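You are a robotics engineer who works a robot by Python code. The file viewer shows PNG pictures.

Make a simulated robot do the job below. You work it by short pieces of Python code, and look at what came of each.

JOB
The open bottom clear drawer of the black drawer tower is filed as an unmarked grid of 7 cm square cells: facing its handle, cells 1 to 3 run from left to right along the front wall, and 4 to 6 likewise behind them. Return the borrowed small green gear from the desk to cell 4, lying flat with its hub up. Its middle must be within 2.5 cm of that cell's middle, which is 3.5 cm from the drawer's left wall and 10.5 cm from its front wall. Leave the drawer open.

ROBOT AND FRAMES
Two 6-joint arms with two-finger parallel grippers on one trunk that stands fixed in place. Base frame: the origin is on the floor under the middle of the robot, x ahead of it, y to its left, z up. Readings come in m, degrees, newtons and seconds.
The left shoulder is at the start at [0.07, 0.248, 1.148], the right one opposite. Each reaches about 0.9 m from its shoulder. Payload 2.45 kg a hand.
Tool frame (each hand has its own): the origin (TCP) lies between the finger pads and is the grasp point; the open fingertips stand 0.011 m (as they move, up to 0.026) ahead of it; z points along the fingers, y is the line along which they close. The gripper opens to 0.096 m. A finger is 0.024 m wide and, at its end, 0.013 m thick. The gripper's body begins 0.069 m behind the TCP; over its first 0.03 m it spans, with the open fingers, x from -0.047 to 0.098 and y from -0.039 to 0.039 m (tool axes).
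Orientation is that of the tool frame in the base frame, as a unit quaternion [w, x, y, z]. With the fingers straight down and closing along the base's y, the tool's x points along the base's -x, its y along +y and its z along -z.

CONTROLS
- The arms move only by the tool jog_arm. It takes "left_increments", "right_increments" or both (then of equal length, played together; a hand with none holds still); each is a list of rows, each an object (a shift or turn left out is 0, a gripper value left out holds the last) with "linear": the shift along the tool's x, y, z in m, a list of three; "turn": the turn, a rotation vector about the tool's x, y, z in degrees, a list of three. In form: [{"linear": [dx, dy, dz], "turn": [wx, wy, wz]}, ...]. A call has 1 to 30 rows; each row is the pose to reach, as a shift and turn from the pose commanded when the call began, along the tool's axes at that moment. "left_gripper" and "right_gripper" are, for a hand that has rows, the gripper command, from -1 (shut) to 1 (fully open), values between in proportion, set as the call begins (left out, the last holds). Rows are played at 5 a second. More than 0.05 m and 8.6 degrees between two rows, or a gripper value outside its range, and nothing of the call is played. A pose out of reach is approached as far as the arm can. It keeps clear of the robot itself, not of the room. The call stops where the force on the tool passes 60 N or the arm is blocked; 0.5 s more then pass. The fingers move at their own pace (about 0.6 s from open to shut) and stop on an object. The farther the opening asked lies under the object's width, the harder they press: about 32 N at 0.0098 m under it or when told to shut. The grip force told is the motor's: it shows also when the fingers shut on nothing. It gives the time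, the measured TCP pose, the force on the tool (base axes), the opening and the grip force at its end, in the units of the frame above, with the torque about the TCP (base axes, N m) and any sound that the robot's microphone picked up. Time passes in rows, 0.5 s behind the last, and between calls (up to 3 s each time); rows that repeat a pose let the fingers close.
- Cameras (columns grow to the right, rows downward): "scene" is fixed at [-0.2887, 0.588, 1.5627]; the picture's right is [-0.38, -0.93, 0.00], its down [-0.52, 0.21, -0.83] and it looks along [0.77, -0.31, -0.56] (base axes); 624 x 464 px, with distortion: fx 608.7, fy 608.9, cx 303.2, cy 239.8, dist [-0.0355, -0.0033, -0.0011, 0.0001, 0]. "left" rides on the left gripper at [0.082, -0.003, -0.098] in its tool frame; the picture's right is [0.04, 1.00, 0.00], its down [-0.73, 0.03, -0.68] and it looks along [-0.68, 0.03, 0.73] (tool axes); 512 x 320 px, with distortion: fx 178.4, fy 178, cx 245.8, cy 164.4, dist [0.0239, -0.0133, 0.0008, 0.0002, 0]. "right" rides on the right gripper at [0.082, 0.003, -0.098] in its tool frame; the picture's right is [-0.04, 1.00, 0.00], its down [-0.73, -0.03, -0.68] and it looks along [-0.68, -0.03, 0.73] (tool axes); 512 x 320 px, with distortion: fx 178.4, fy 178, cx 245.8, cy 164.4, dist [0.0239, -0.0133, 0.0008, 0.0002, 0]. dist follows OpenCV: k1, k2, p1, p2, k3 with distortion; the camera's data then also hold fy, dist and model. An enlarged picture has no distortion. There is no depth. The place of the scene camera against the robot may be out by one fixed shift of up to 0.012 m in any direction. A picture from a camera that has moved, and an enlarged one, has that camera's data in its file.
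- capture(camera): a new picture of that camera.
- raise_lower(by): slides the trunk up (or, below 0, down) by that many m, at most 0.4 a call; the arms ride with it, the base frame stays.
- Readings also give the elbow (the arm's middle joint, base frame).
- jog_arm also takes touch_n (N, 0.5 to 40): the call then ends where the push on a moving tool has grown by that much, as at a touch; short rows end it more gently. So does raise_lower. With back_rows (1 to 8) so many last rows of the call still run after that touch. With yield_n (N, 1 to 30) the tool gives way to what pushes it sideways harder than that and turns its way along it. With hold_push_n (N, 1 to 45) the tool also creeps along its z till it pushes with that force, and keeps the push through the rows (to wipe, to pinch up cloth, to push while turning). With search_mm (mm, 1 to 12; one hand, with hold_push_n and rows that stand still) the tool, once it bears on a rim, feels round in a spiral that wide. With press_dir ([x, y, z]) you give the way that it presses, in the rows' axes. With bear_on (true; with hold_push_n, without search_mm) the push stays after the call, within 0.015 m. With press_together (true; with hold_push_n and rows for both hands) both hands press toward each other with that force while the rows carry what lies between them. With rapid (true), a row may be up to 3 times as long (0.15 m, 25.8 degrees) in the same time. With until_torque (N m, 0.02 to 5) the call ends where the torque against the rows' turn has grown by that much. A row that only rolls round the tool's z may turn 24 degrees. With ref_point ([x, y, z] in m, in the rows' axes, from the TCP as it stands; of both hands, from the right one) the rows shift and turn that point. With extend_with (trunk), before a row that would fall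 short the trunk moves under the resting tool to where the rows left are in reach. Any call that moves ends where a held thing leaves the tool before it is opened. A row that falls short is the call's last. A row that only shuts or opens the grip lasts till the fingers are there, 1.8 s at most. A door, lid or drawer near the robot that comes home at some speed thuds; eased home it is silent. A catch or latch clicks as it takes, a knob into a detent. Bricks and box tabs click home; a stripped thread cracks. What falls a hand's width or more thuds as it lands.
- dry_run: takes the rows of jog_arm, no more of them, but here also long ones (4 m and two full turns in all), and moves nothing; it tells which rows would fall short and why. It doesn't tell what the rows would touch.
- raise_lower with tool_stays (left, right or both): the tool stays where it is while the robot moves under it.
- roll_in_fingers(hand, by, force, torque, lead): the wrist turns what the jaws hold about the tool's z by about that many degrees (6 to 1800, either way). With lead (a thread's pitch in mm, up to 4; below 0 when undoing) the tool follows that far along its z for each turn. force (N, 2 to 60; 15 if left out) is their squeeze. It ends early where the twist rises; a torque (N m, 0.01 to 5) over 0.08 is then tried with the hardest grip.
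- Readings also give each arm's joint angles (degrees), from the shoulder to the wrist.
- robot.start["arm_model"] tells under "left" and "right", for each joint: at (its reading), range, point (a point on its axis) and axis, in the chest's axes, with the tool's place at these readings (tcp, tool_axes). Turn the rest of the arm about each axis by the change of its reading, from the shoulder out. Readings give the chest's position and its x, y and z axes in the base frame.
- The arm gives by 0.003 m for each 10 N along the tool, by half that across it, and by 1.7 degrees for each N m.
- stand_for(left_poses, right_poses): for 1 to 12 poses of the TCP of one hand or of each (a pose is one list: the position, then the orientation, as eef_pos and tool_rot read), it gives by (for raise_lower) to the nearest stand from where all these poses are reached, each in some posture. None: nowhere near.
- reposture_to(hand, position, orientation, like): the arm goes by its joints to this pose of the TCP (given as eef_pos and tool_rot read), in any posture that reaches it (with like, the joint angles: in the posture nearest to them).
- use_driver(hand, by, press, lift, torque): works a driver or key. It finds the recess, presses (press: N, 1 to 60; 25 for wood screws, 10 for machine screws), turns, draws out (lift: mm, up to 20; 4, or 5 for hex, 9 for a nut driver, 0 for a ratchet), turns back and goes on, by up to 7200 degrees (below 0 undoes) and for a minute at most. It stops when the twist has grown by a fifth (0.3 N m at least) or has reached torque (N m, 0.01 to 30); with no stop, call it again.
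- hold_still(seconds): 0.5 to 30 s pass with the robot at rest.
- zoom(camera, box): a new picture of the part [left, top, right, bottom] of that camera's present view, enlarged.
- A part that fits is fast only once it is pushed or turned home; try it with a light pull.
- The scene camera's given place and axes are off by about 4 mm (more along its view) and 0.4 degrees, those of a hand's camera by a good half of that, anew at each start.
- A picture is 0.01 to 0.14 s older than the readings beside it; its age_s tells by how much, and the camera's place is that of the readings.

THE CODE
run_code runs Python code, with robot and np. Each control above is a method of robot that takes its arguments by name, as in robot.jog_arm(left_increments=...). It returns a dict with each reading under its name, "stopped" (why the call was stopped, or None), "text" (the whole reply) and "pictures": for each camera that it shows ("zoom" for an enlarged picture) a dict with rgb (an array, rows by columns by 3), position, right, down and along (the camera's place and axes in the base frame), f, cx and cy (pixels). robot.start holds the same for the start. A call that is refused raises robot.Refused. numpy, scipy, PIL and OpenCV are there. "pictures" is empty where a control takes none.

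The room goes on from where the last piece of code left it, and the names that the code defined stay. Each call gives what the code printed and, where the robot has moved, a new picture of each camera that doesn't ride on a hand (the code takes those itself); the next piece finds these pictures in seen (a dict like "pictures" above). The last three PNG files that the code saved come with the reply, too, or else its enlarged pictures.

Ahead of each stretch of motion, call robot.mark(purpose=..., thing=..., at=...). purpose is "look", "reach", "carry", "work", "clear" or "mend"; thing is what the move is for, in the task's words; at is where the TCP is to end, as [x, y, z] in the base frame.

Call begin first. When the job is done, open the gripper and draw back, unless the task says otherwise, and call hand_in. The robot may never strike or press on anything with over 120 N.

Request:
begin()

```text
The code runs in /workdir/runs/start0.
time: 0.0
left_eef_pos: [0.6798, 0.2479, 1.0656]
left_tool_rot: [0.0, 0.0, 1.0, 0.0]
left_ft_force: [-0.2, -0.4, 0.1]
left_wrist_torque: [0.02, -0.03, 0.01]
left_finger_gap: 0.096
left_finger_force: 0.0
left_joint angles: [130.6, 0.0, 0.0, 63.7, 0.0, -66.7, 0.0]
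left_elbow: [0.3779, 0.2469, 1.3708]
right_eef_pos: [0.6807, -0.2484, 1.0099]
right_tool_rot: [-0.001, 0.0, 1.0, 0.0]
right_ft_force: [-0.2, -0.4, 0.2]
right_wrist_torque: [0.01, -0.05, 0.01]
right_finger_gap: 0.0961
right_finger_force: 0.1
right_joint angles: [126.9, 0.0, 0.0, 66.9, 0.0, -59.7, 0.0]
right_elbow: [0.3873, -0.2466, 1.351]
trunk travel left (down, up): [-0.633, 0.207]
chest position: [0.0059, -0.0003, 1.1475]
chest axes: [[1.0, 0.0, -0.0049], [0.0, 1.0, 0.0], [0.0049, 0.0, 1.0]]
at 0 s; pictures: scene
```

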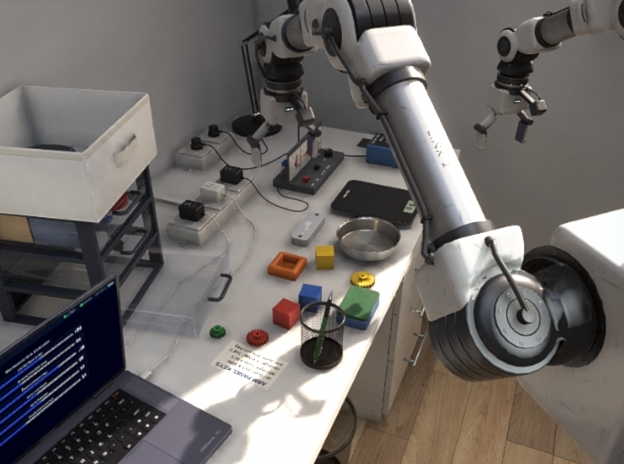

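```python
from PIL import Image
import cv2
print(robot.start.keys())
print(robot.start["arm_model"])
s=robot.start["pictures"]["scene"]
print({k:v for k,v in s.items() if k!='rgb'})
z1=robot.zoom(camera="scene", box=[0,160,280,368])
Image.fromarray(z1["pictures"]["zoom"]["rgb"]).save("z1.png")
print({k:v for k,v in z1["pictures"]["zoom"].items() if k!='rgb'}, z1["pictures"]["zoom"]["rgb"].shape)
z2=robot.zoom(camera="scene", box=[170,280,290,370])
Image.fromarray(z2["pictures"]["zoom"]["rgb"]).save("z2.png")
l=robot.capture(camera="left")
Image.fromarray(l["pictures"]["left"]["rgb"]).resize((1024,640),Image.LANCZOS).save("l.png")
print({k:v for k,v in l["pictures"]["left"].items() if k!='rgb'})
```

```text
dict_keys(['stopped', 'text', 'time', 'left_eef_pos', 'left_tool_rot', 'left_ft_force', 'left_wrist_torque', 'left_finger_gap', 'left_finger_force', 'left_joint angles', 'left_elbow', 'right_eef_pos', 'right_tool_rot', 'right_ft_force', 'right_wrist_torque', 'right_finger_gap', 'right_finger_force', 'right_joint angles', 'right_elbow', 'trunk travel left (down, up)', 'chest position', 'chest axes', 'pictures', 'arm_model'])
{'left': {'at': [130.63, 0.0, 0.0, 63.71, -0.01, -66.65, 0.02], 'range': [[-66.0, 170.0], [-23.0, 147.0], [0.0, 0.0], [2.0, 144.0], [-164.0, 164.0], [-115.0, 115.0], [-172.0, 172.0]], 'point': [[0.0644, 0.1759, 0.0006], [0.0644, 0.2482, 0.0006], [0.1496, 0.2482, 0.0744], [0.3687, 0.2482, 0.2233], [0.4725, 0.2482, 0.2132], [0.6676, 0.2482, 0.1312], [0.6681, 0.2482, 0.0762]], 'axis': [[0.0, -1.0, 0.0], [-0.6549, 0.0, 0.7557], [0.0, 0.0, 0.0], [0.0, 1.0, 0.0], [-0.9219, 0.0, 0.3875], [-0.0001, -1.0, -0.0003], [-0.0095, -0.0003, 1.0]], 'slides': [False, False, False, False, False, False, False], 'tcp': [0.6695, 0.2482, -0.0754], 'tool_axes': [[-1.0, -0.0002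, -0.0095], [-0.0002, 1.0, 0.0003], [0.0095, 0.0003, -1.0]]}, 'right': {'at': [126.87, 0.0, 0.0, 66.92, 0.0, -59.72, 0.0], 'range': [[-66.0, 170.0], [-23.0, 147.0], [0.0, 0.0], [2.0, 144.0], [-164.0, 164.0], [-115.0, 115.0], [-172.0, 172.0]], 'point': [[0.0644, -0.176, 0.0006], [0.0644, -0.2483, 0.0006], [0.1542, -0.2483, 0.0686], [0.3826, -0.2483, 0.2028], [0.4845, -0.2483, 0.1802], [0.6681, -0.2483, 0.0751], [0.6686, -0.2483, 0.0201]], 'axis': [[0.0, -1.0, 0.0], [0.6039, 0.0, -0.7971], [0.0, 0.0, 0.0], [0.0001, 1.0, 0.0001], [0.868, 0.0, -0.4966], [0.0, -1.0, 0.0], [0.0087, 0.0, -1.0]], 'slides': [False, False, False, False, False, False, False], 'tcp': [0.6699, -0.2483, -0.1315], 'tool_axes': [[-1.0, 0.0, -0.0087], [0.0, 1.0, 0.0], [0.0087, 0.0, -1.0]]}}
{'position': array([-0.2887,  0.588 ,  1.5627]), 'right': array([-0.3757, -0.9267,  0.    ]), 'down': array([-0.5202,  0.2109, -0.8276]), 'along': array([ 0.767 , -0.3109, -0.5613]), 'f': 608.7, 'cx': 303.2, 'cy': 239.8, 'fy': 608.9, 'dist': array([-0.0355, -0.0033, -0.0011,  0.0001,  0.    ]), 'model': 'radial', 'age_s': 0.117}
{'position': array([-0.2887,  0.588 ,  1.5627]), 'right': array([-0.3757, -0.9267,  0.    ]), 'down': array([-0.5202,  0.2109, -0.8276]), 'along': array([ 0.767 , -0.3109, -0.5613]), 'f': 1327.6, 'cx': 671.7, 'cy': 175.2, 'age_s': 0.117} (458, 624, 3)
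{'position': array([0.5979, 0.2443, 1.1638]), 'right': array([-4.110e-02,  9.992e-01,  3.000e-04]), 'down': array([0.7333, 0.0299, 0.6793]), 'along': array([ 0.6786,  0.0282, -0.7339]), 'f': 178.4, 'cx': 245.8, 'cy': 164.4, 'fy': 178.0, 'dist': array([ 0.0239, -0.0133,  0.0008,  0.0002,  0.    ]), 'model': 'radial', 'age_s': 0.097}
at 0 s; pictures: z1.png, z2.png, l.png
```

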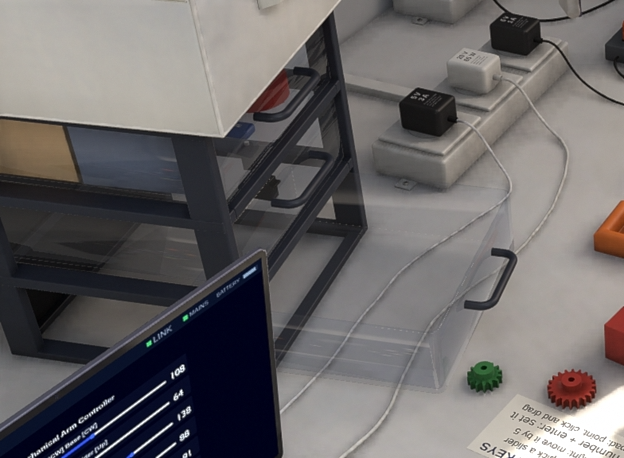

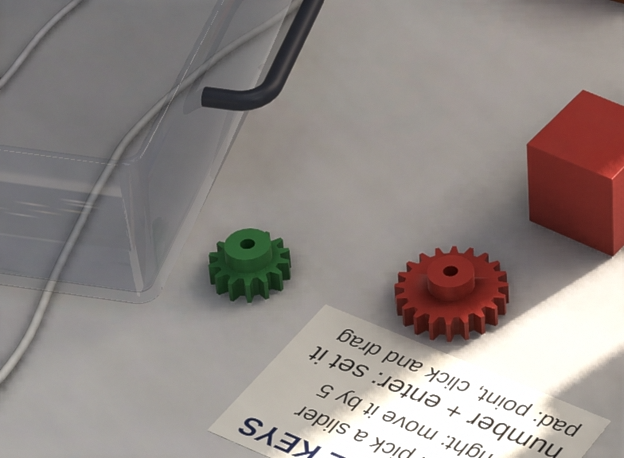

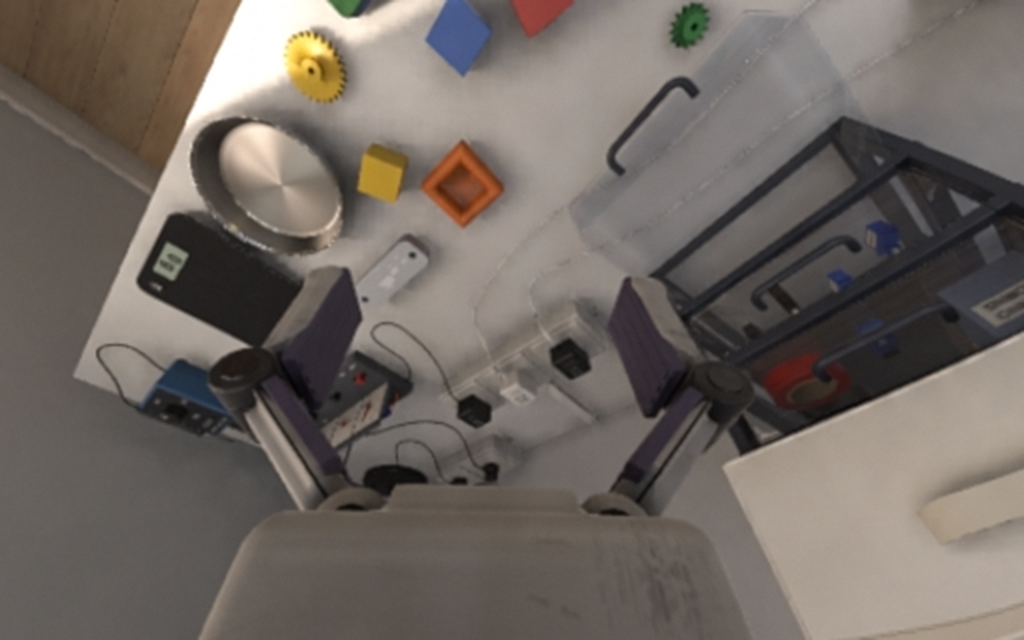

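```python
def grab(cam, box=None, name=None, scale=None):
    if box is None:
        p=robot.capture(camera=cam)["pictures"][cam]
    else:
        p=robot.zoom(camera=cam, box=box)["pictures"]["zoom"]
    if name:
        im=Image.fromarray(p["rgb"])
        if scale: im=im.resize((int(im.width*scale),int(im.height*scale)),Image.LANCZOS)
        im.save(name)
    return p
lz=grab("left",[270,0,450,150],"lz.png")
print({k:v for k,v in lz.items() if k!='rgb'}, lz['rgb'].shape)
r=grab("right",None,"r.png",2)
print({k:v for k,v in r.items() if k!='rgb'})
sz=grab("scene",[100,230,250,350],"sz.png")
print({k:v for k,v in sz.items() if k!='rgb'}, sz['rgb'].shape)
```

```text
{'position': array([0.5979, 0.2443, 1.1638]), 'right': array([-4.110e-02,  9.992e-01,  3.000e-04]), 'down': array([0.7333, 0.0299, 0.6793]), 'along': array([ 0.6786,  0.0282, -0.7339]), 'f': 373.2, 'cx': 14.4, 'cy': 350.0, 'age_s': 0.097} (320, 512, 3)
{'position': array([ 0.5984, -0.2444,  1.1069]), 'right': array([3.970e-02, 9.992e-01, 1.000e-04]), 'down': array([ 0.7329, -0.0292,  0.6797]), 'along': array([ 0.6791, -0.0268, -0.7335]), 'f': 178.4, 'cx': 245.8, 'cy': 164.4, 'fy': 178.0, 'dist': array([ 0.0239, -0.0133,  0.0008,  0.0002,  0.    ]), 'model': 'radial', 'age_s': 0.097}
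{'position': array([-0.2887,  0.588 ,  1.5627]), 'right': array([-0.3757, -0.9267,  0.    ]), 'down': array([-0.5202,  0.2109, -0.8276]), 'along': array([ 0.767 , -0.3109, -0.5613]), 'f': 2312.6, 'cx': 801.2, 'cy': 37.2, 'age_s': 0.117} (458, 624, 3)
at 0 s; pictures: lz.png, r.png, sz.png
```

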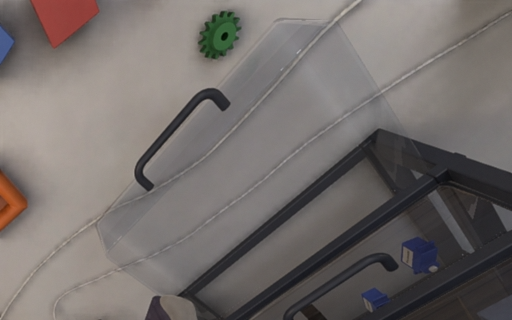

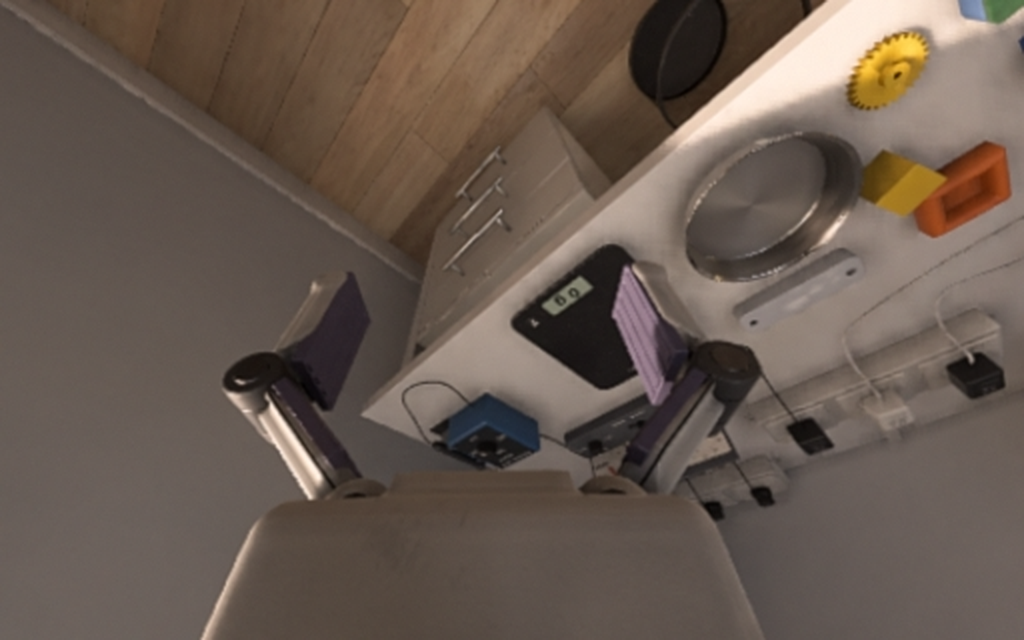

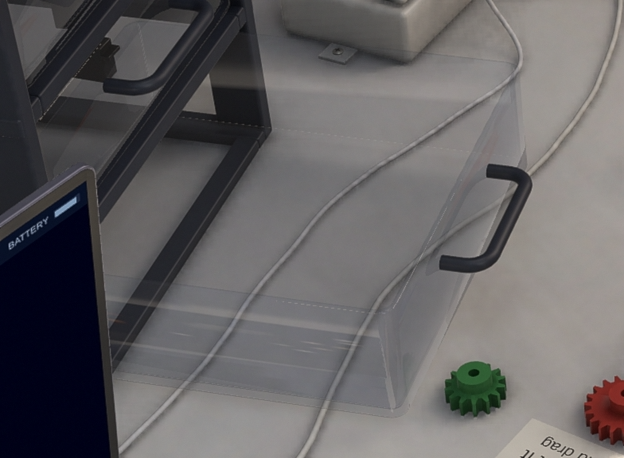

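```python
def ray(p,u,v):
    if 'dist' in p:
        K=np.array([[p['f'],0,p['cx']],[0,p['fy'],p['cy']],[0,0,1]])
        x,y=cv2.undistortPoints(np.array([[[u,v]]],float),K,np.array(p['dist']))[0,0]
    else:
        x=(u-p['cx'])/p['f']; y=(v-p['cy'])/p['f']
    d=np.array(p['along'])+x*np.array(p['right'])+y*np.array(p['down'])
    return np.array(p['position']), d/np.linalg.norm(d)
def tri(*rays):
    A=np.zeros((3,3));b=np.zeros(3)
    for o,d in rays:
        M=np.eye(3)-np.outer(d,d);A+=M;b+=M@o
    X=np.linalg.solve(A,b)
    return X,[float(np.linalg.norm(np.cross(X-o,d))) for o,d in rays]
def onz(p,u,v,z):
    o,d=ray(p,u,v); return o+d*(z-o[2])/d[2]
def proj(p,X):
    X=np.atleast_2d(X)-np.array(p['position'])
    c=np.stack([X@np.array(p['right']),X@np.array(p['down']),X@np.array(p['along'])],1)
    if 'dist' in p:
        K=np.array([[p['f'],0,p['cx']],[0,p['fy'],p['cy']],[0,0,1]])
        return cv2.projectPoints(c,np.zeros(3),np.zeros(3),K,np.array(p['dist']))[0][:,0]
    return np.stack([p['cx']+p['f']*c[:,0]/c[:,2],p['cy']+p['f']*c[:,1]/c[:,2]],1)
def enh(p,name,scale=2,lo=1,hi=99):
    a=p['rgb'].astype(float)
    l,h=np.percentile(a,[lo,hi])
    a=np.clip((a-l)/(h-l),0,1)*255
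    im=Image.fromarray(a.astype(np.uint8)); im=im.resize((int(im.width*scale),int(im.height*scale)),Image.LANCZOS); im.save(name)
np.set_printoptions(precision=4,suppress=True)
print("gear hub top",tri(ray(sz,474,372.5),ray(lz,224.5,35.5)))
print("handle L root",tri(ray(sz,441,262),ray(lz,225,106)))
print("handle R root",tri(ray(sz,488,171),ray(lz,150,187)))
a=grab("left",[325,0,425,62],None); enh(a,"a.png")
b=grab("left",[270,80,350,150],None); enh(b,"b.png")
enh(sz,"c.png",2,10,99.5)
```

```text
gear hub top (array([0.6059, 0.4158, 0.7506]), [0.007813679855001998, 0.007813679855001815])
handle L root (array([0.6491, 0.4176, 0.7925]), [0.007517788159957924, 0.007517788159957742])
handle R root (array([0.7167, 0.3737, 0.7918]), [0.007894899078668614, 0.007894899078668612])
at 0 s; pictures: a.png, b.png, c.png
```

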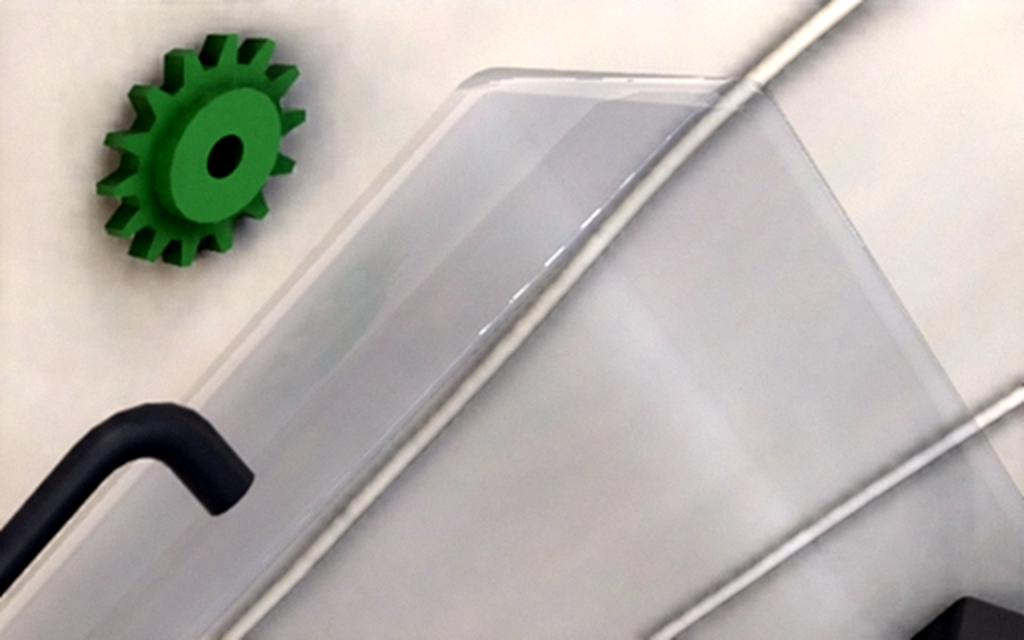

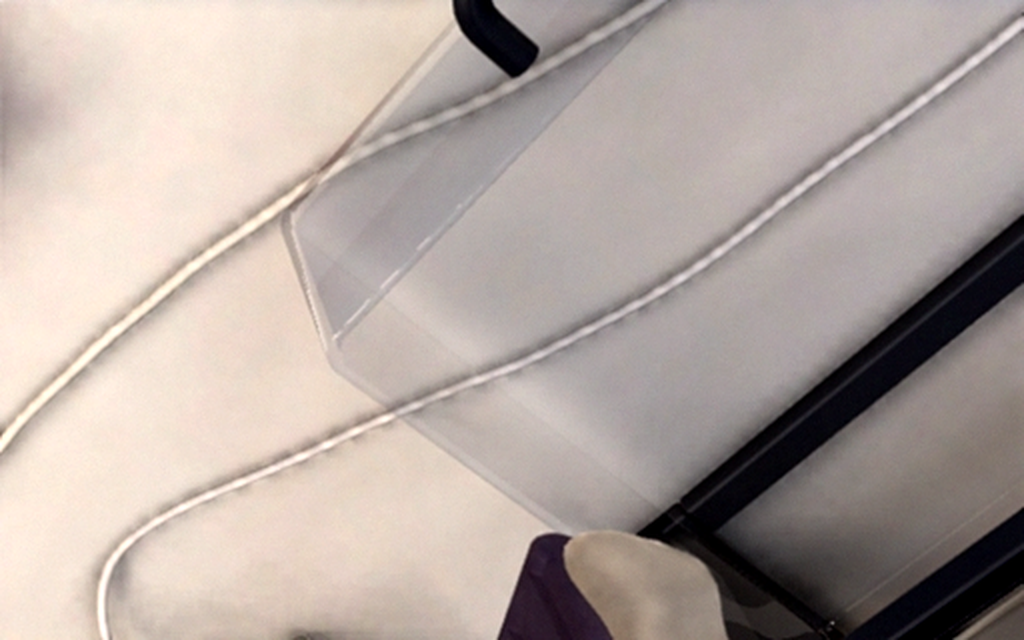

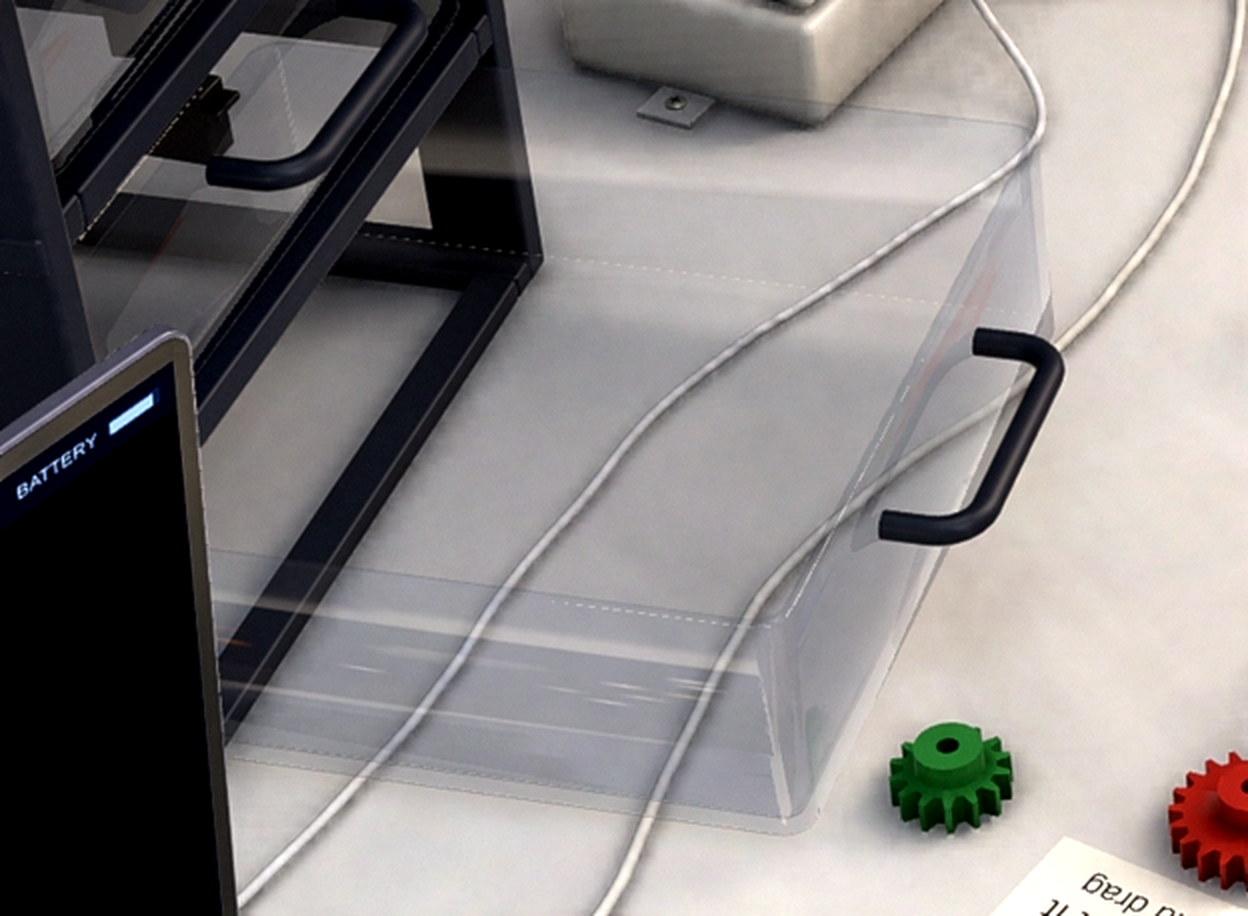

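```python
s3=grab("scene",[255,200,405,312]); enh(s3,"a.png",2,0,100)
l3=grab("left",[130,5,290,160]); enh(l3,"b.png",2,0,100)
r3=grab("right",[360,5,512,170]); enh(r3,"c.png",2,0,100)
```

```text
at 0 s; pictures: a.png, b.png, c.png
```

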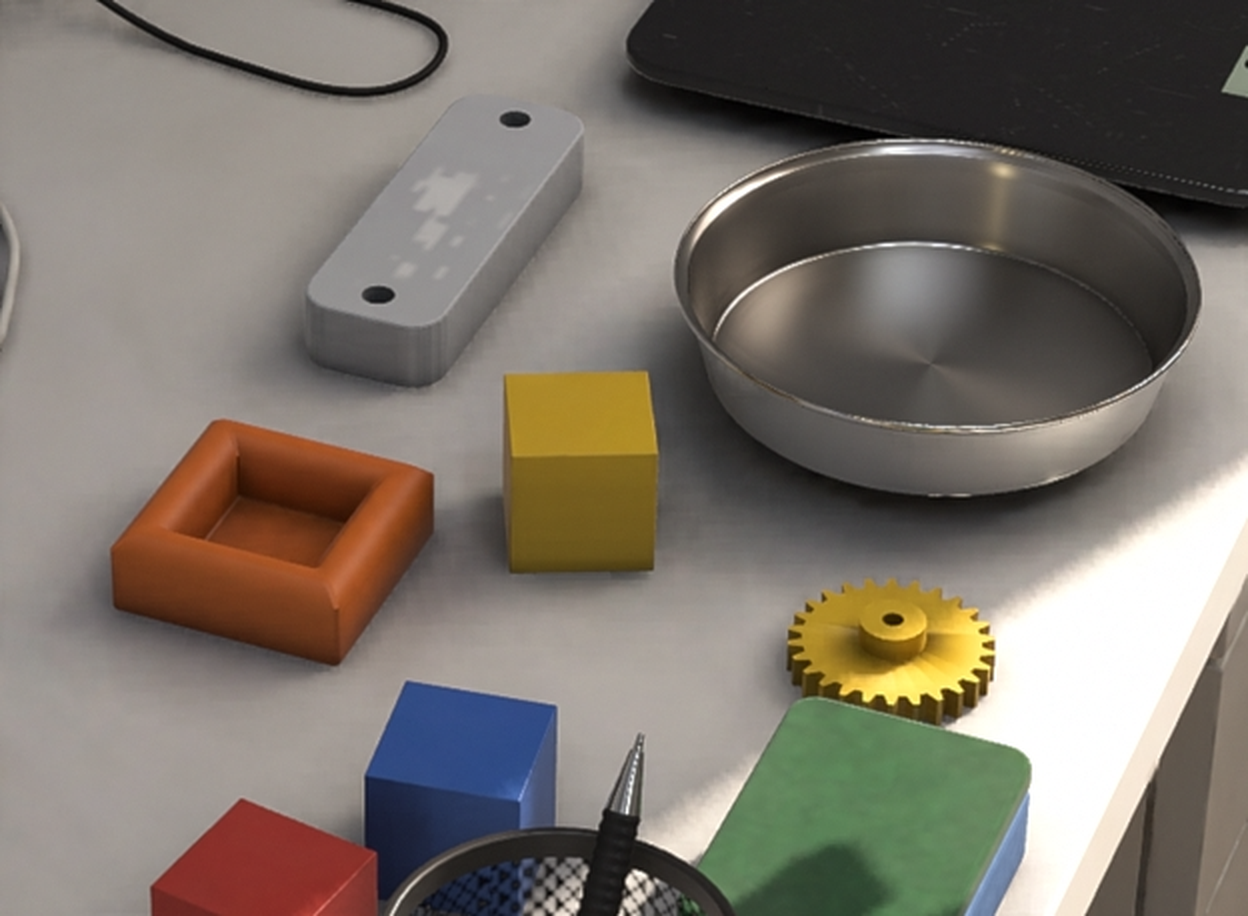

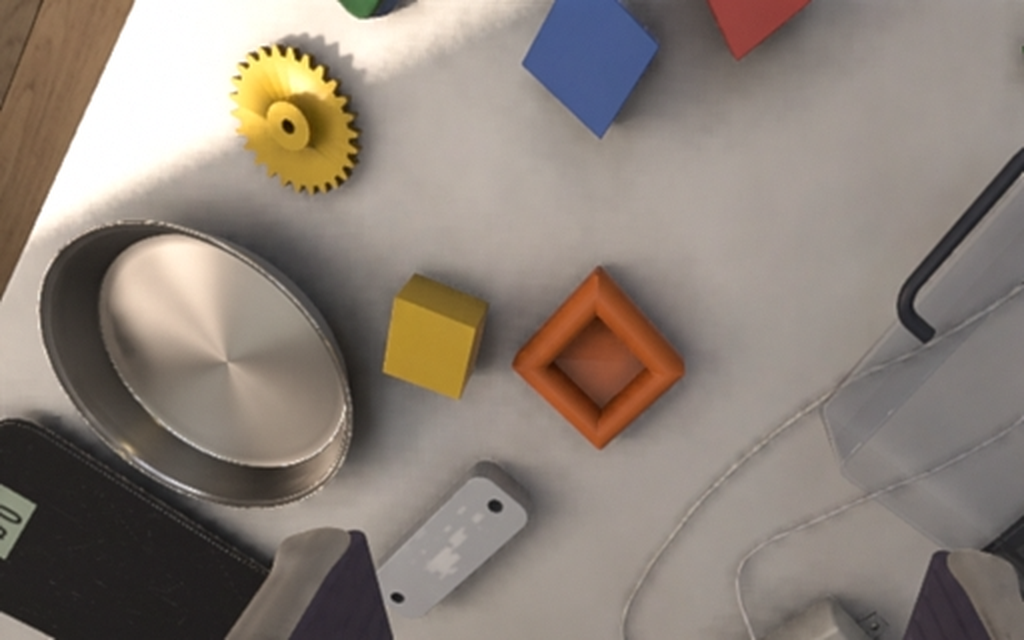

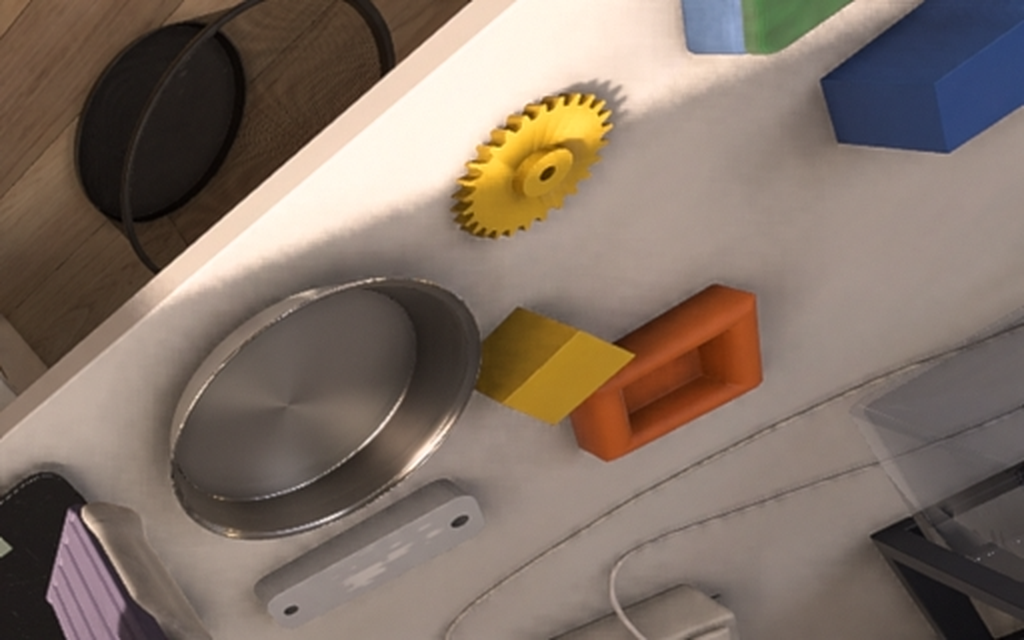

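```python
from scipy.optimize import least_squares
from scipy.spatial.transform import Rotation as Rot
def h(U,V,s=2): return ((U+.5)/s-.5,(V+.5)/s-.5)
obs={
 'ygear':[('s',s3,h(892,619)),('l',l3,h(288,126)),('r',r3,h(547,173))],
 'hole1':[('s',s3,h(378,294)),('l',l3,h(495,506)),('r',r3,h(459,521))],
 'hole2':[('s',s3,h(514,119)),('l',l3,h(397,597)),('r',r3,h(291,610))],
 'pan':[('s',s3,h(930,366)),('l',l3,h(227,362)),('r',r3,h(286,405))],
 'yc1':[('s',s3,h(512,456)),('l',l3,h(476,326)),('r',r3,h(634,355))],
 'yc2':[('s',s3,h(657,453)),('l',l3,h(396,297)),('r',r3,h(578,331))],
 'yc3':[('s',s3,h(647,372)),('l',l3,h(384,372)),('r',r3,h(502,402))],
 'yc4':[('s',s3,h(505,375)),('l',l3,h(459,399)),('r',r3,h(554,424))],
 'ycb':[('s',s3,h(654,570)),('l',l3,h(416,274)),('r',r3,h(520,307))],
 'bc1':[('s',s3,h(557,706)),('l',l3,h(523,64)),('r',r3,h(936,84))],
 'bc2':[('s',s3,h(407,682)),('l',l3,h(601,138)),('r',r3,h(948,152))],
 'gear':[('s',sz,h(948,745)),('l',a,h(224,156))],
 'hL':[('s',sz,h(882,524)),('l',a,h(236,494))],
 'hR':[('s',sz,h(975,341)),('l',b,h(526,63))],
}
def adj(p,c):
    R=Rot.from_rotvec(c[3:]).as_matrix(); q=dict(p)
    q['position']=np.array(p['position'])+c[:3]
    for k in('right','down','along'): q[k]=R@np.array(p[k])
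    return q
names=list(obs)
X0=np.array([tri(*[ray(p,*uv) for _,p,uv in obs[n]])[0] for n in names])
ci={'s':0,'l':1,'r':2}
sig=np.array([[.008]*3+[np.radians(.35)]*3,[.002]*3+[np.radians(.25)]*3,[.002]*3+[np.radians(.25)]*3])
def res(x):
    C=x[:18].reshape(3,6);X=x[18:].reshape(-1,3);r=[(C/sig).ravel()]
    for n,Xi in zip(names,X):
        for c,p,uv in obs[n]:
            r.append((proj(adj(p,C[ci[c]]),Xi)[0]-uv)/0.7)
    return np.concatenate(r)
sol=least_squares(res,np.concatenate([np.zeros(18),X0.ravel()]))
C=sol.x[:18].reshape(3,6);X=sol.x[18:].reshape(-1,3)
print(C[:,:3],np.degrees(C[:,3:]),sol.cost)
for n,Xi in zip(names,X):print(n,Xi)
print(np.round(sol.fun[18:],1))
S=lambda p:adj(p,C[0]); L=lambda p:adj(p,C[1]); Rr=lambda p:adj(p,C[2])
print('FL top',tri(ray(S(sz),*h(778,625)),ray(L(a),*h(752,84))))
print('FR top',tri(ray(S(sz),*h(1033,130)),ray(L(b),*h(330,358))))
print('FL bot',tri(ray(S(sz),*h(808,832)),ray(L(a),*h(472,72))))
print('FR bot',tri(ray(S(sz),*h(1054,325)),ray(L(b),*h(282,220))))
print('tower FR bot',tri(ray(S(sz),*h(520,287)),ray(L(b),*h(678,503))))
```

```text
[[ 0.007   0.0072  0.0019]
 [-0.     -0.     -0.0005]
 [-0.0004 -0.0004  0.0004]] [[ 0.0422 -0.2548  0.1973]
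 [ 0.0935  0.028   0.0199]
 [-0.0134  0.0195  0.0857]] 7.803803824853573
ygear [0.655  0.0807 0.756 ]
hole1 [0.8437 0.1538 0.7625]
hole2 [0.9183 0.0792 0.7626]
pan [0.7648 0.0135 0.7512]
yc1 [0.7312 0.159  0.7799]
yc2 [0.7184 0.1218 0.7795]
yc3 [0.7547 0.1086 0.7799]
yc4 [0.7682 0.1456 0.7798]
ycb [0.7177 0.1223 0.741 ]
bc1 [0.6268 0.191  0.7799]
bc2 [0.6503 0.2224 0.7796]
gear [0.6098 0.421  0.7567]
hL [0.6526 0.4238 0.7985]
hR [0.7204 0.3802 0.7978]
[ 0.4  0.1  0.4  0.2  0.2  0.1  0.2  0.1  0.3  0.2  0.   0.1  0.2  0.
  0.4  0.5  0.1 -0.3  0.1 -0.2  0.4 -0.2 -0.1 -0.   0.4  0.6 -0.1  1.4
  0.5 -0.1 -0.   0.3 -0.4  0.2  0.2  0.3 -0.2  0.  -0.3 -0.8 -0.   0.7
  0.1  0.   0.2 -0.   0.   0.2 -1.  -0.8 -0.5 -1.2 -0.9 -0.8 -0.4 -0.3
 -0.2 -0.  -0.3 -0.6  0.2  0.2  0.1 -0.1  0.1  0.4  0.4  0.2  0.3  0.2
 -0.3 -0.2 -0.2 -0.2 -0.2 -0.1 -0.1 -0.1]
FL top (array([0.5963, 0.4633, 0.8226]), [0.001247381066875394, 0.0012473810668751364])
FR top (array([0.7797, 0.3453, 0.8212]), [0.00030321882925798927, 0.0003032188292577279])
FL bot (array([0.5973, 0.4614, 0.7516]), [0.00016289664255234019, 0.00016289664255222087])
FR bot (array([0.7769, 0.3446, 0.7538]), [0.00015997953274593808, 0.00015997953274589173])
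tower FR bot (array([0.8644, 0.4837, 0.7456]), [0.0004987972138390211, 0.0004987972138392907])
at 0 s; pictures: none, as the robot has not moved
```

```python
s4=grab("scene",[0,70,250,256]); enh(s4,"a.png",2,0,100)
l4=grab("left",[320,50,512,320]); enh(l4,"b.png",2,0,100)
l5=grab("left",[330,50,512,220]); enh(l5,"c.png",2,0,90)
```

```text
at 0 s; pictures: a.png, b.png, c.png
```

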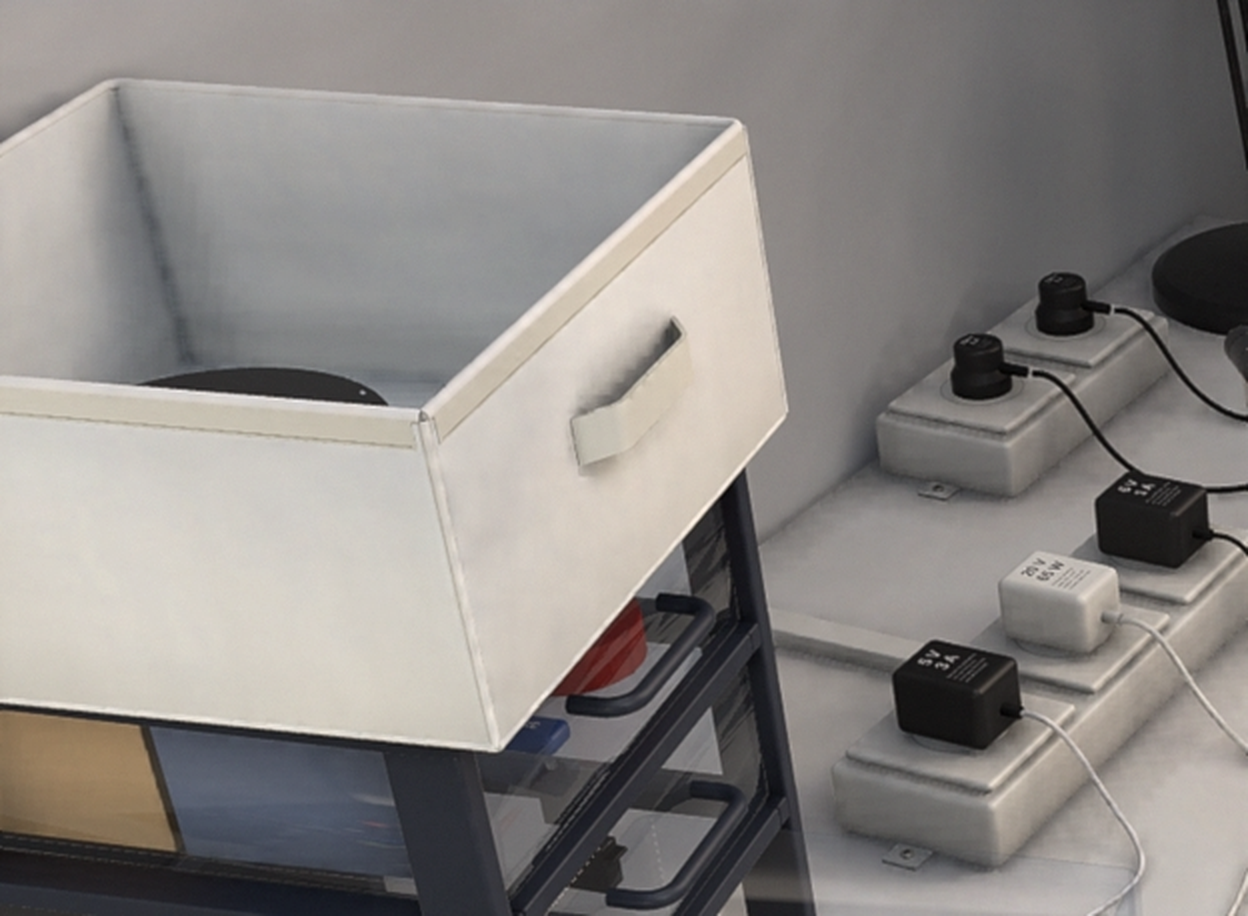

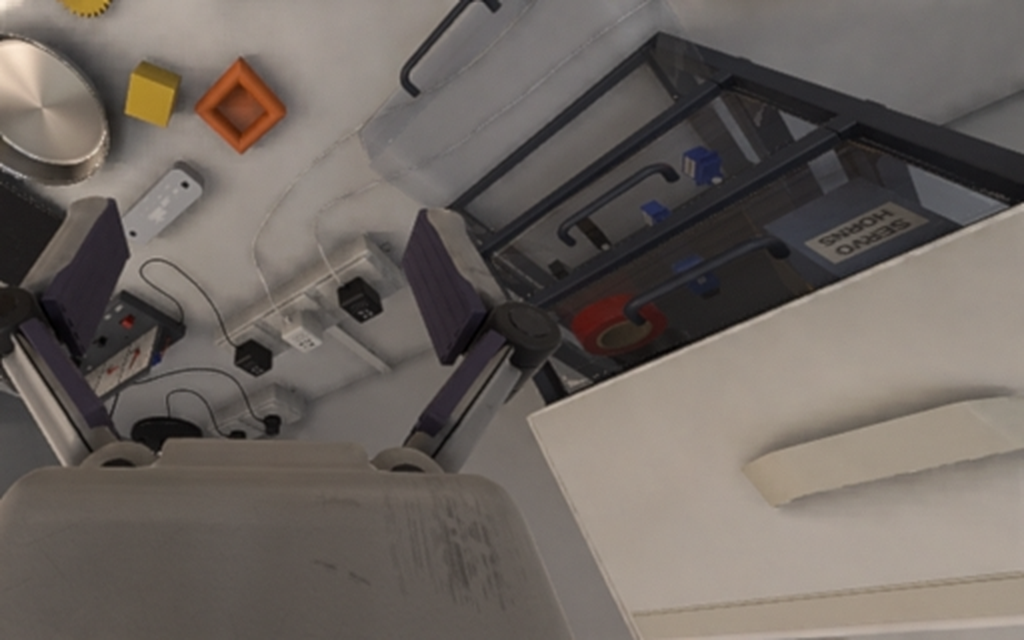

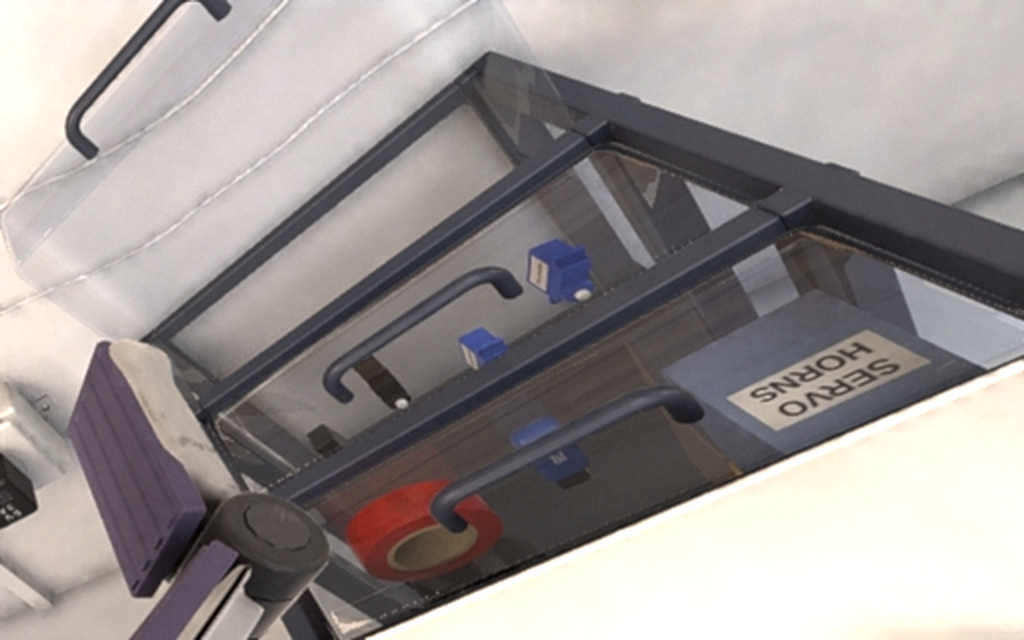

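```python
FL=np.array([0.5963,0.4633,0]);FR=np.array([0.7797,0.3453,0])
eu=(FR-FL)/np.linalg.norm(FR-FL); ev=np.array([-eu[1],eu[0],0]); ez=np.array([0,0,1.])
def D(X): X=np.array(X)-FL; return np.array([X@eu,X@ev,X[2]])
def W(u,v,z): return FL+u*eu+v*ev+z*ez
print(eu,ev,np.degrees(np.arctan2(ev[1],ev[0])))
def T(n,*rs):
    X,e=tri(*rs); print(n,X,'D',D(X),np.round(e,4)); return X
bb=T('box FR bottom',ray(S(s4),*h(788,413)),ray(L(l4),*h(528,416)))
T('strap R top',ray(S(s4),*h(675,318)),ray(L(l4),*h(778,506)))
T('h2 L',ray(S(s4),*h(609,898)),ray(L(l5),*h(513,292)))
T('h2 R',ray(S(s4),*h(693,790)),ray(L(l5),*h(346,398)))
T('h3 L',ray(S(s4),*h(569,705)),ray(L(l5),*h(692,414)))
T('h3 R',ray(S(s4),*h(659,602)),ray(L(l5),*h(459,526)))
z=bb[2]
p=onz(S(s4),*h(497,751),z);print('box FL bottom',p,D(p))
# tops
def above(pic,uv,P):
    o,d=ray(pic,*uv); t=((P-o)[:2]@d[:2])/(d[:2]@d[:2]); return o+t*d
print('box FL top',D(above(S(s4),h(424,415),p)),'FR top',D(above(S(s4),h(743,122),bb)))
print('tower FL bottom',D(onz(L(l5),*h(488,53),0.742)))
print('gear',D(X[names.index('gear')]),'hL',D(X[names.index('hL')]),D(X[names.index('hR')]))
print('handle outer', D(onz(S(sz),*h(1000,520),0.798)))
print('red gear', D(onz(S(s),258,334,0.756)), onz(S(s),258,334,0.756))
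print('red cube', D(onz(S(s),287,307,0.78)))
print('pen cup base', D(onz(S(s),321,354,0.742)), onz(S(s),321,354,0.742))
pc=onz(S(s),321,354,0.742)
print('pen tip', above(S(s),(331,290),pc))
for n,uv in dict(hinge=(126,371),frontR=(232,428)).items(): print('laptop',n,onz(S(s),*uv,0.755),D(onz(S(s),*uv,0.755)))
for zz in (0.93,0.95,0.97,0.99): print('laptop top',onz(S(s),116,274,zz),D(onz(S(s),116,274,zz)))
s5=grab("scene",[0,250,290,464]); enh(s5,"a.png",2,0,100)
s6=grab("scene",[200,0,400,180]); enh(s6,"b.png",2,0,100)
s7=grab("scene",[440,0,624,160]); enh(s7,"c.png",2,0,100)
```

```text
[ 0.841  -0.5411  0.    ] [0.5411 0.841  0.    ] 57.24267374791105
box FR bottom [0.8805 0.4527 1.0183] D [0.2447 0.1449 1.0183] [0. 0.]
strap R top [0.8033 0.4986 1.1013] D [0.155  0.1416 1.1013] [0.0004 0.0004]
h2 L [0.7452 0.5667 0.8882] D [0.0693 0.1675 0.8882] [0.0001 0.0001]
h2 R [0.813  0.5229 0.8879] D [0.15   0.1674 0.8879] [0.0003 0.0003]
h3 L [0.7446 0.5666 0.9783] D [0.0688 0.1672 0.9783] [0.0003 0.0003]
h3 R [0.8124 0.5227 0.9784] D [0.1496 0.1669 0.9784] [0.0004 0.0004]
box FL bottom [0.6522 0.5955 1.0183] [-0.0246  0.1414  1.0183]
box FL top [-0.0241  0.1407  1.1457] FR top [0.2445 0.1453 1.1448]
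tower FL bottom [-0.0147  0.1657  0.742 ]
gear [ 0.0342 -0.0282  0.7567] hL [ 0.0687 -0.0027  0.7985] [ 0.1493 -0.0027  0.7978]
handle outer [ 0.0765 -0.0322  0.798 ]
red gear [ 0.033  -0.1109  0.756 ] [0.5641 0.3522 0.756 ]
red cube [ 0.0947 -0.1555  0.78  ]
pen cup base [ 0.0162 -0.2376  0.742 ] [0.4814 0.2547 0.742 ]
pen tip [0.4749 0.2409 0.8976]
laptop hinge [0.561  0.6053 0.755 ] [-0.1065  0.1004  0.755 ]
laptop frontR [0.3672 0.4626 0.755 ] [-0.1923 -0.1246  0.755 ]
laptop top [0.6176 0.5852 0.93  ] [-0.048   0.1141  0.93  ]
laptop top [0.5893 0.5855 0.95  ] [-0.072  0.099  0.95 ]
laptop top [0.5609 0.5858 0.97  ] [-0.096   0.0839  0.97  ]
laptop top [0.5326 0.5862 0.99  ] [-0.1201  0.0688  0.99  ]
at 0 s; pictures: a.png, b.png, c.png
```

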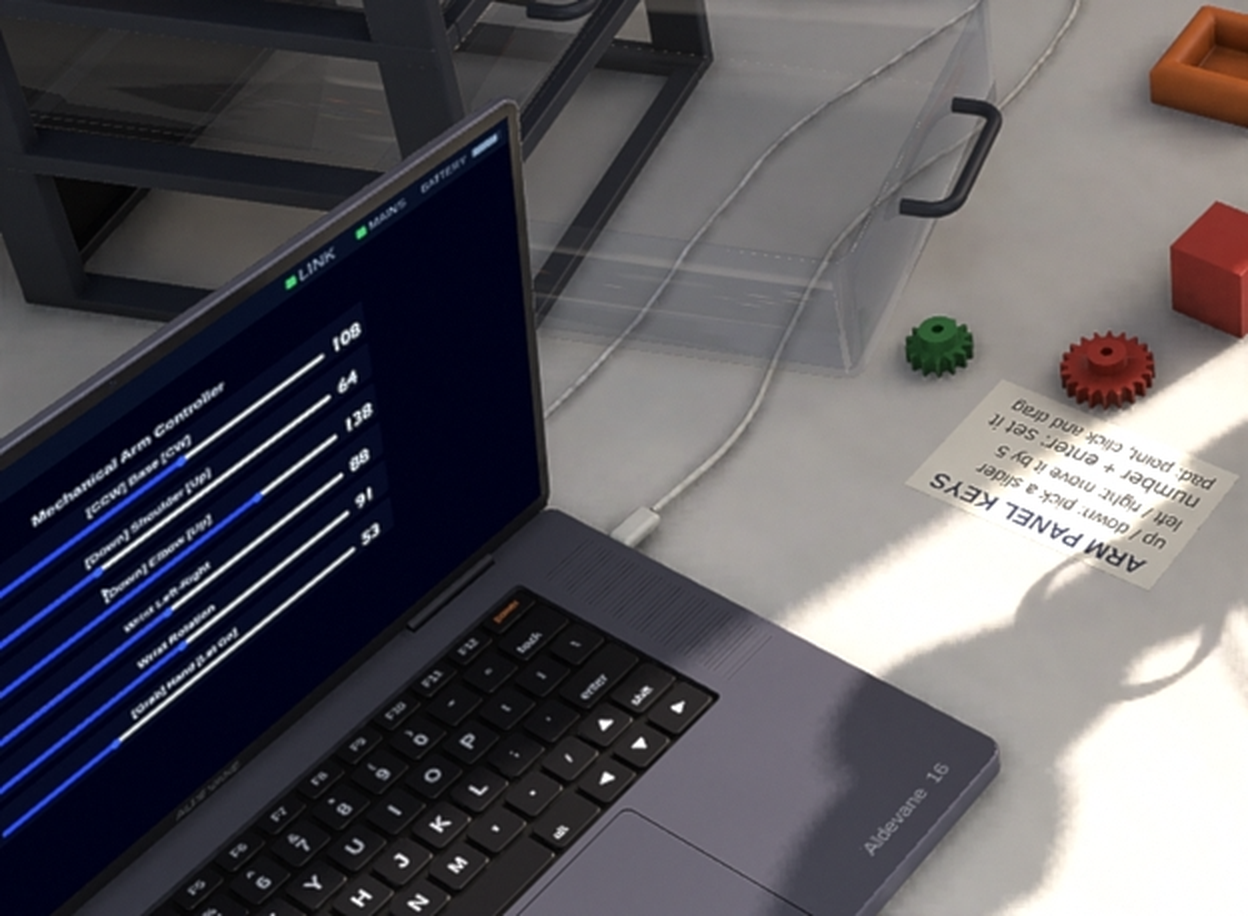

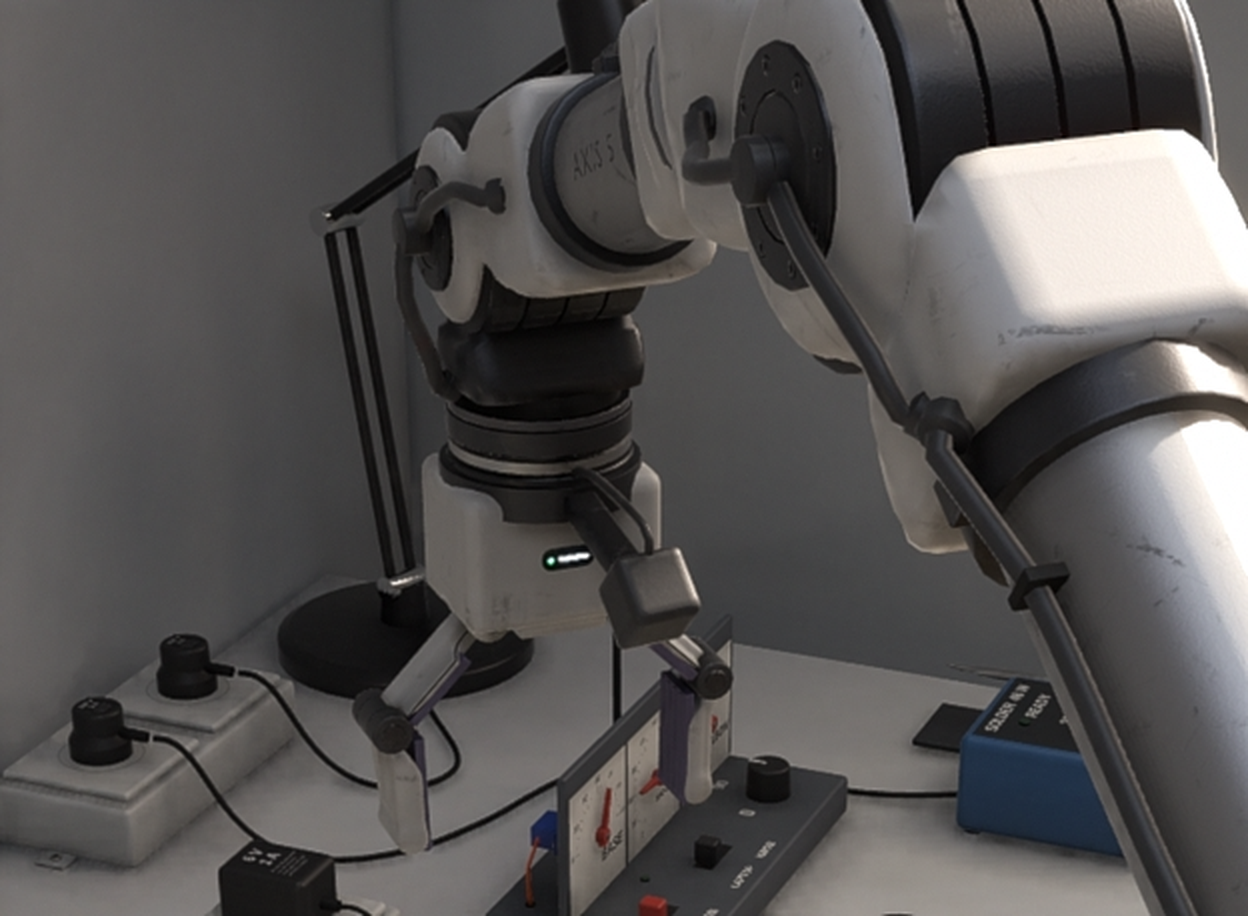

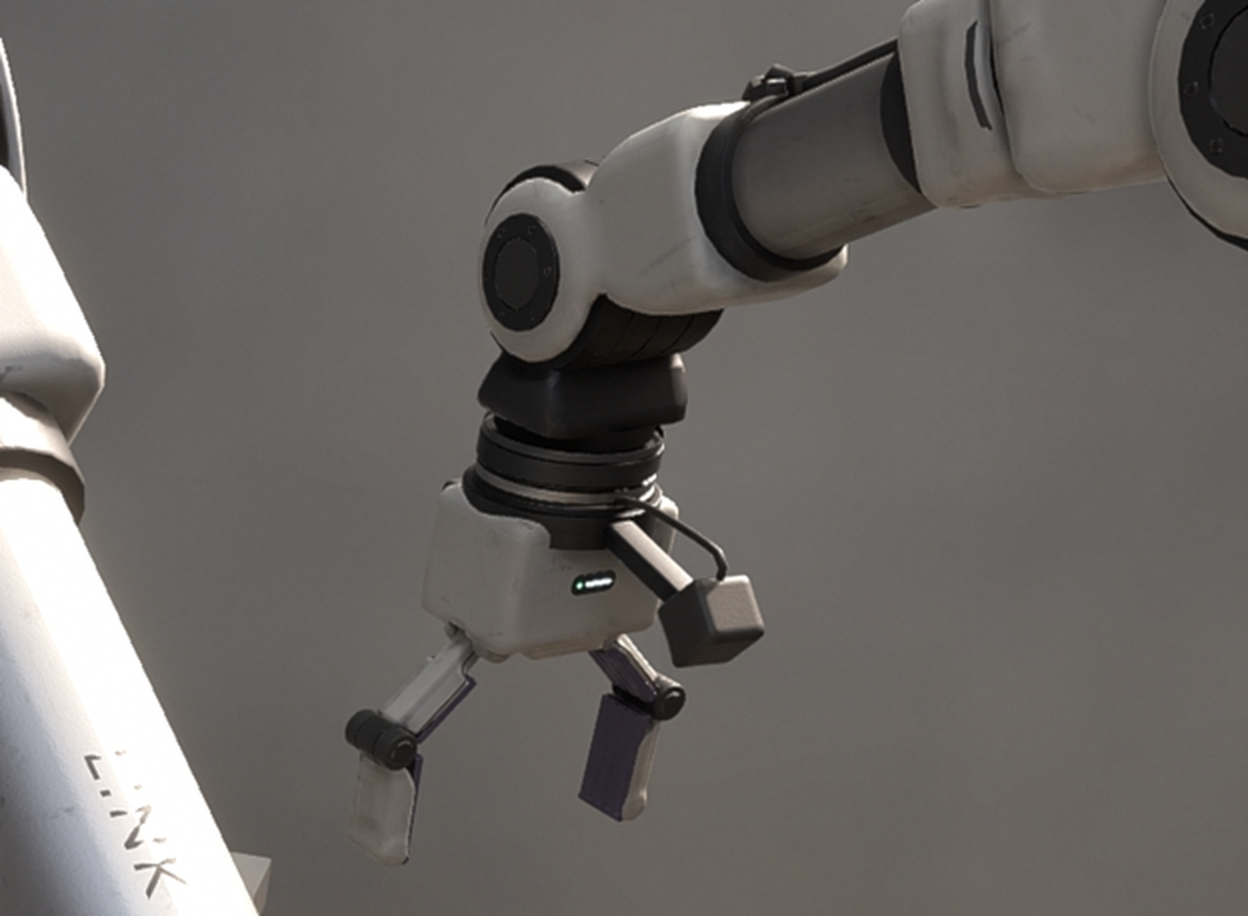

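```python
l6=grab("left",[280,125,400,270]); enh(l6,"a.png",2,0,100)
l7=grab("left",[90,125,210,270]); enh(l7,"b.png",2,0,100)
s8=grab("scene",[235,80,335,170]); enh(s8,"c.png",2,0,100)
```

```text
at 0 s; pictures: a.png, b.png, c.png
```

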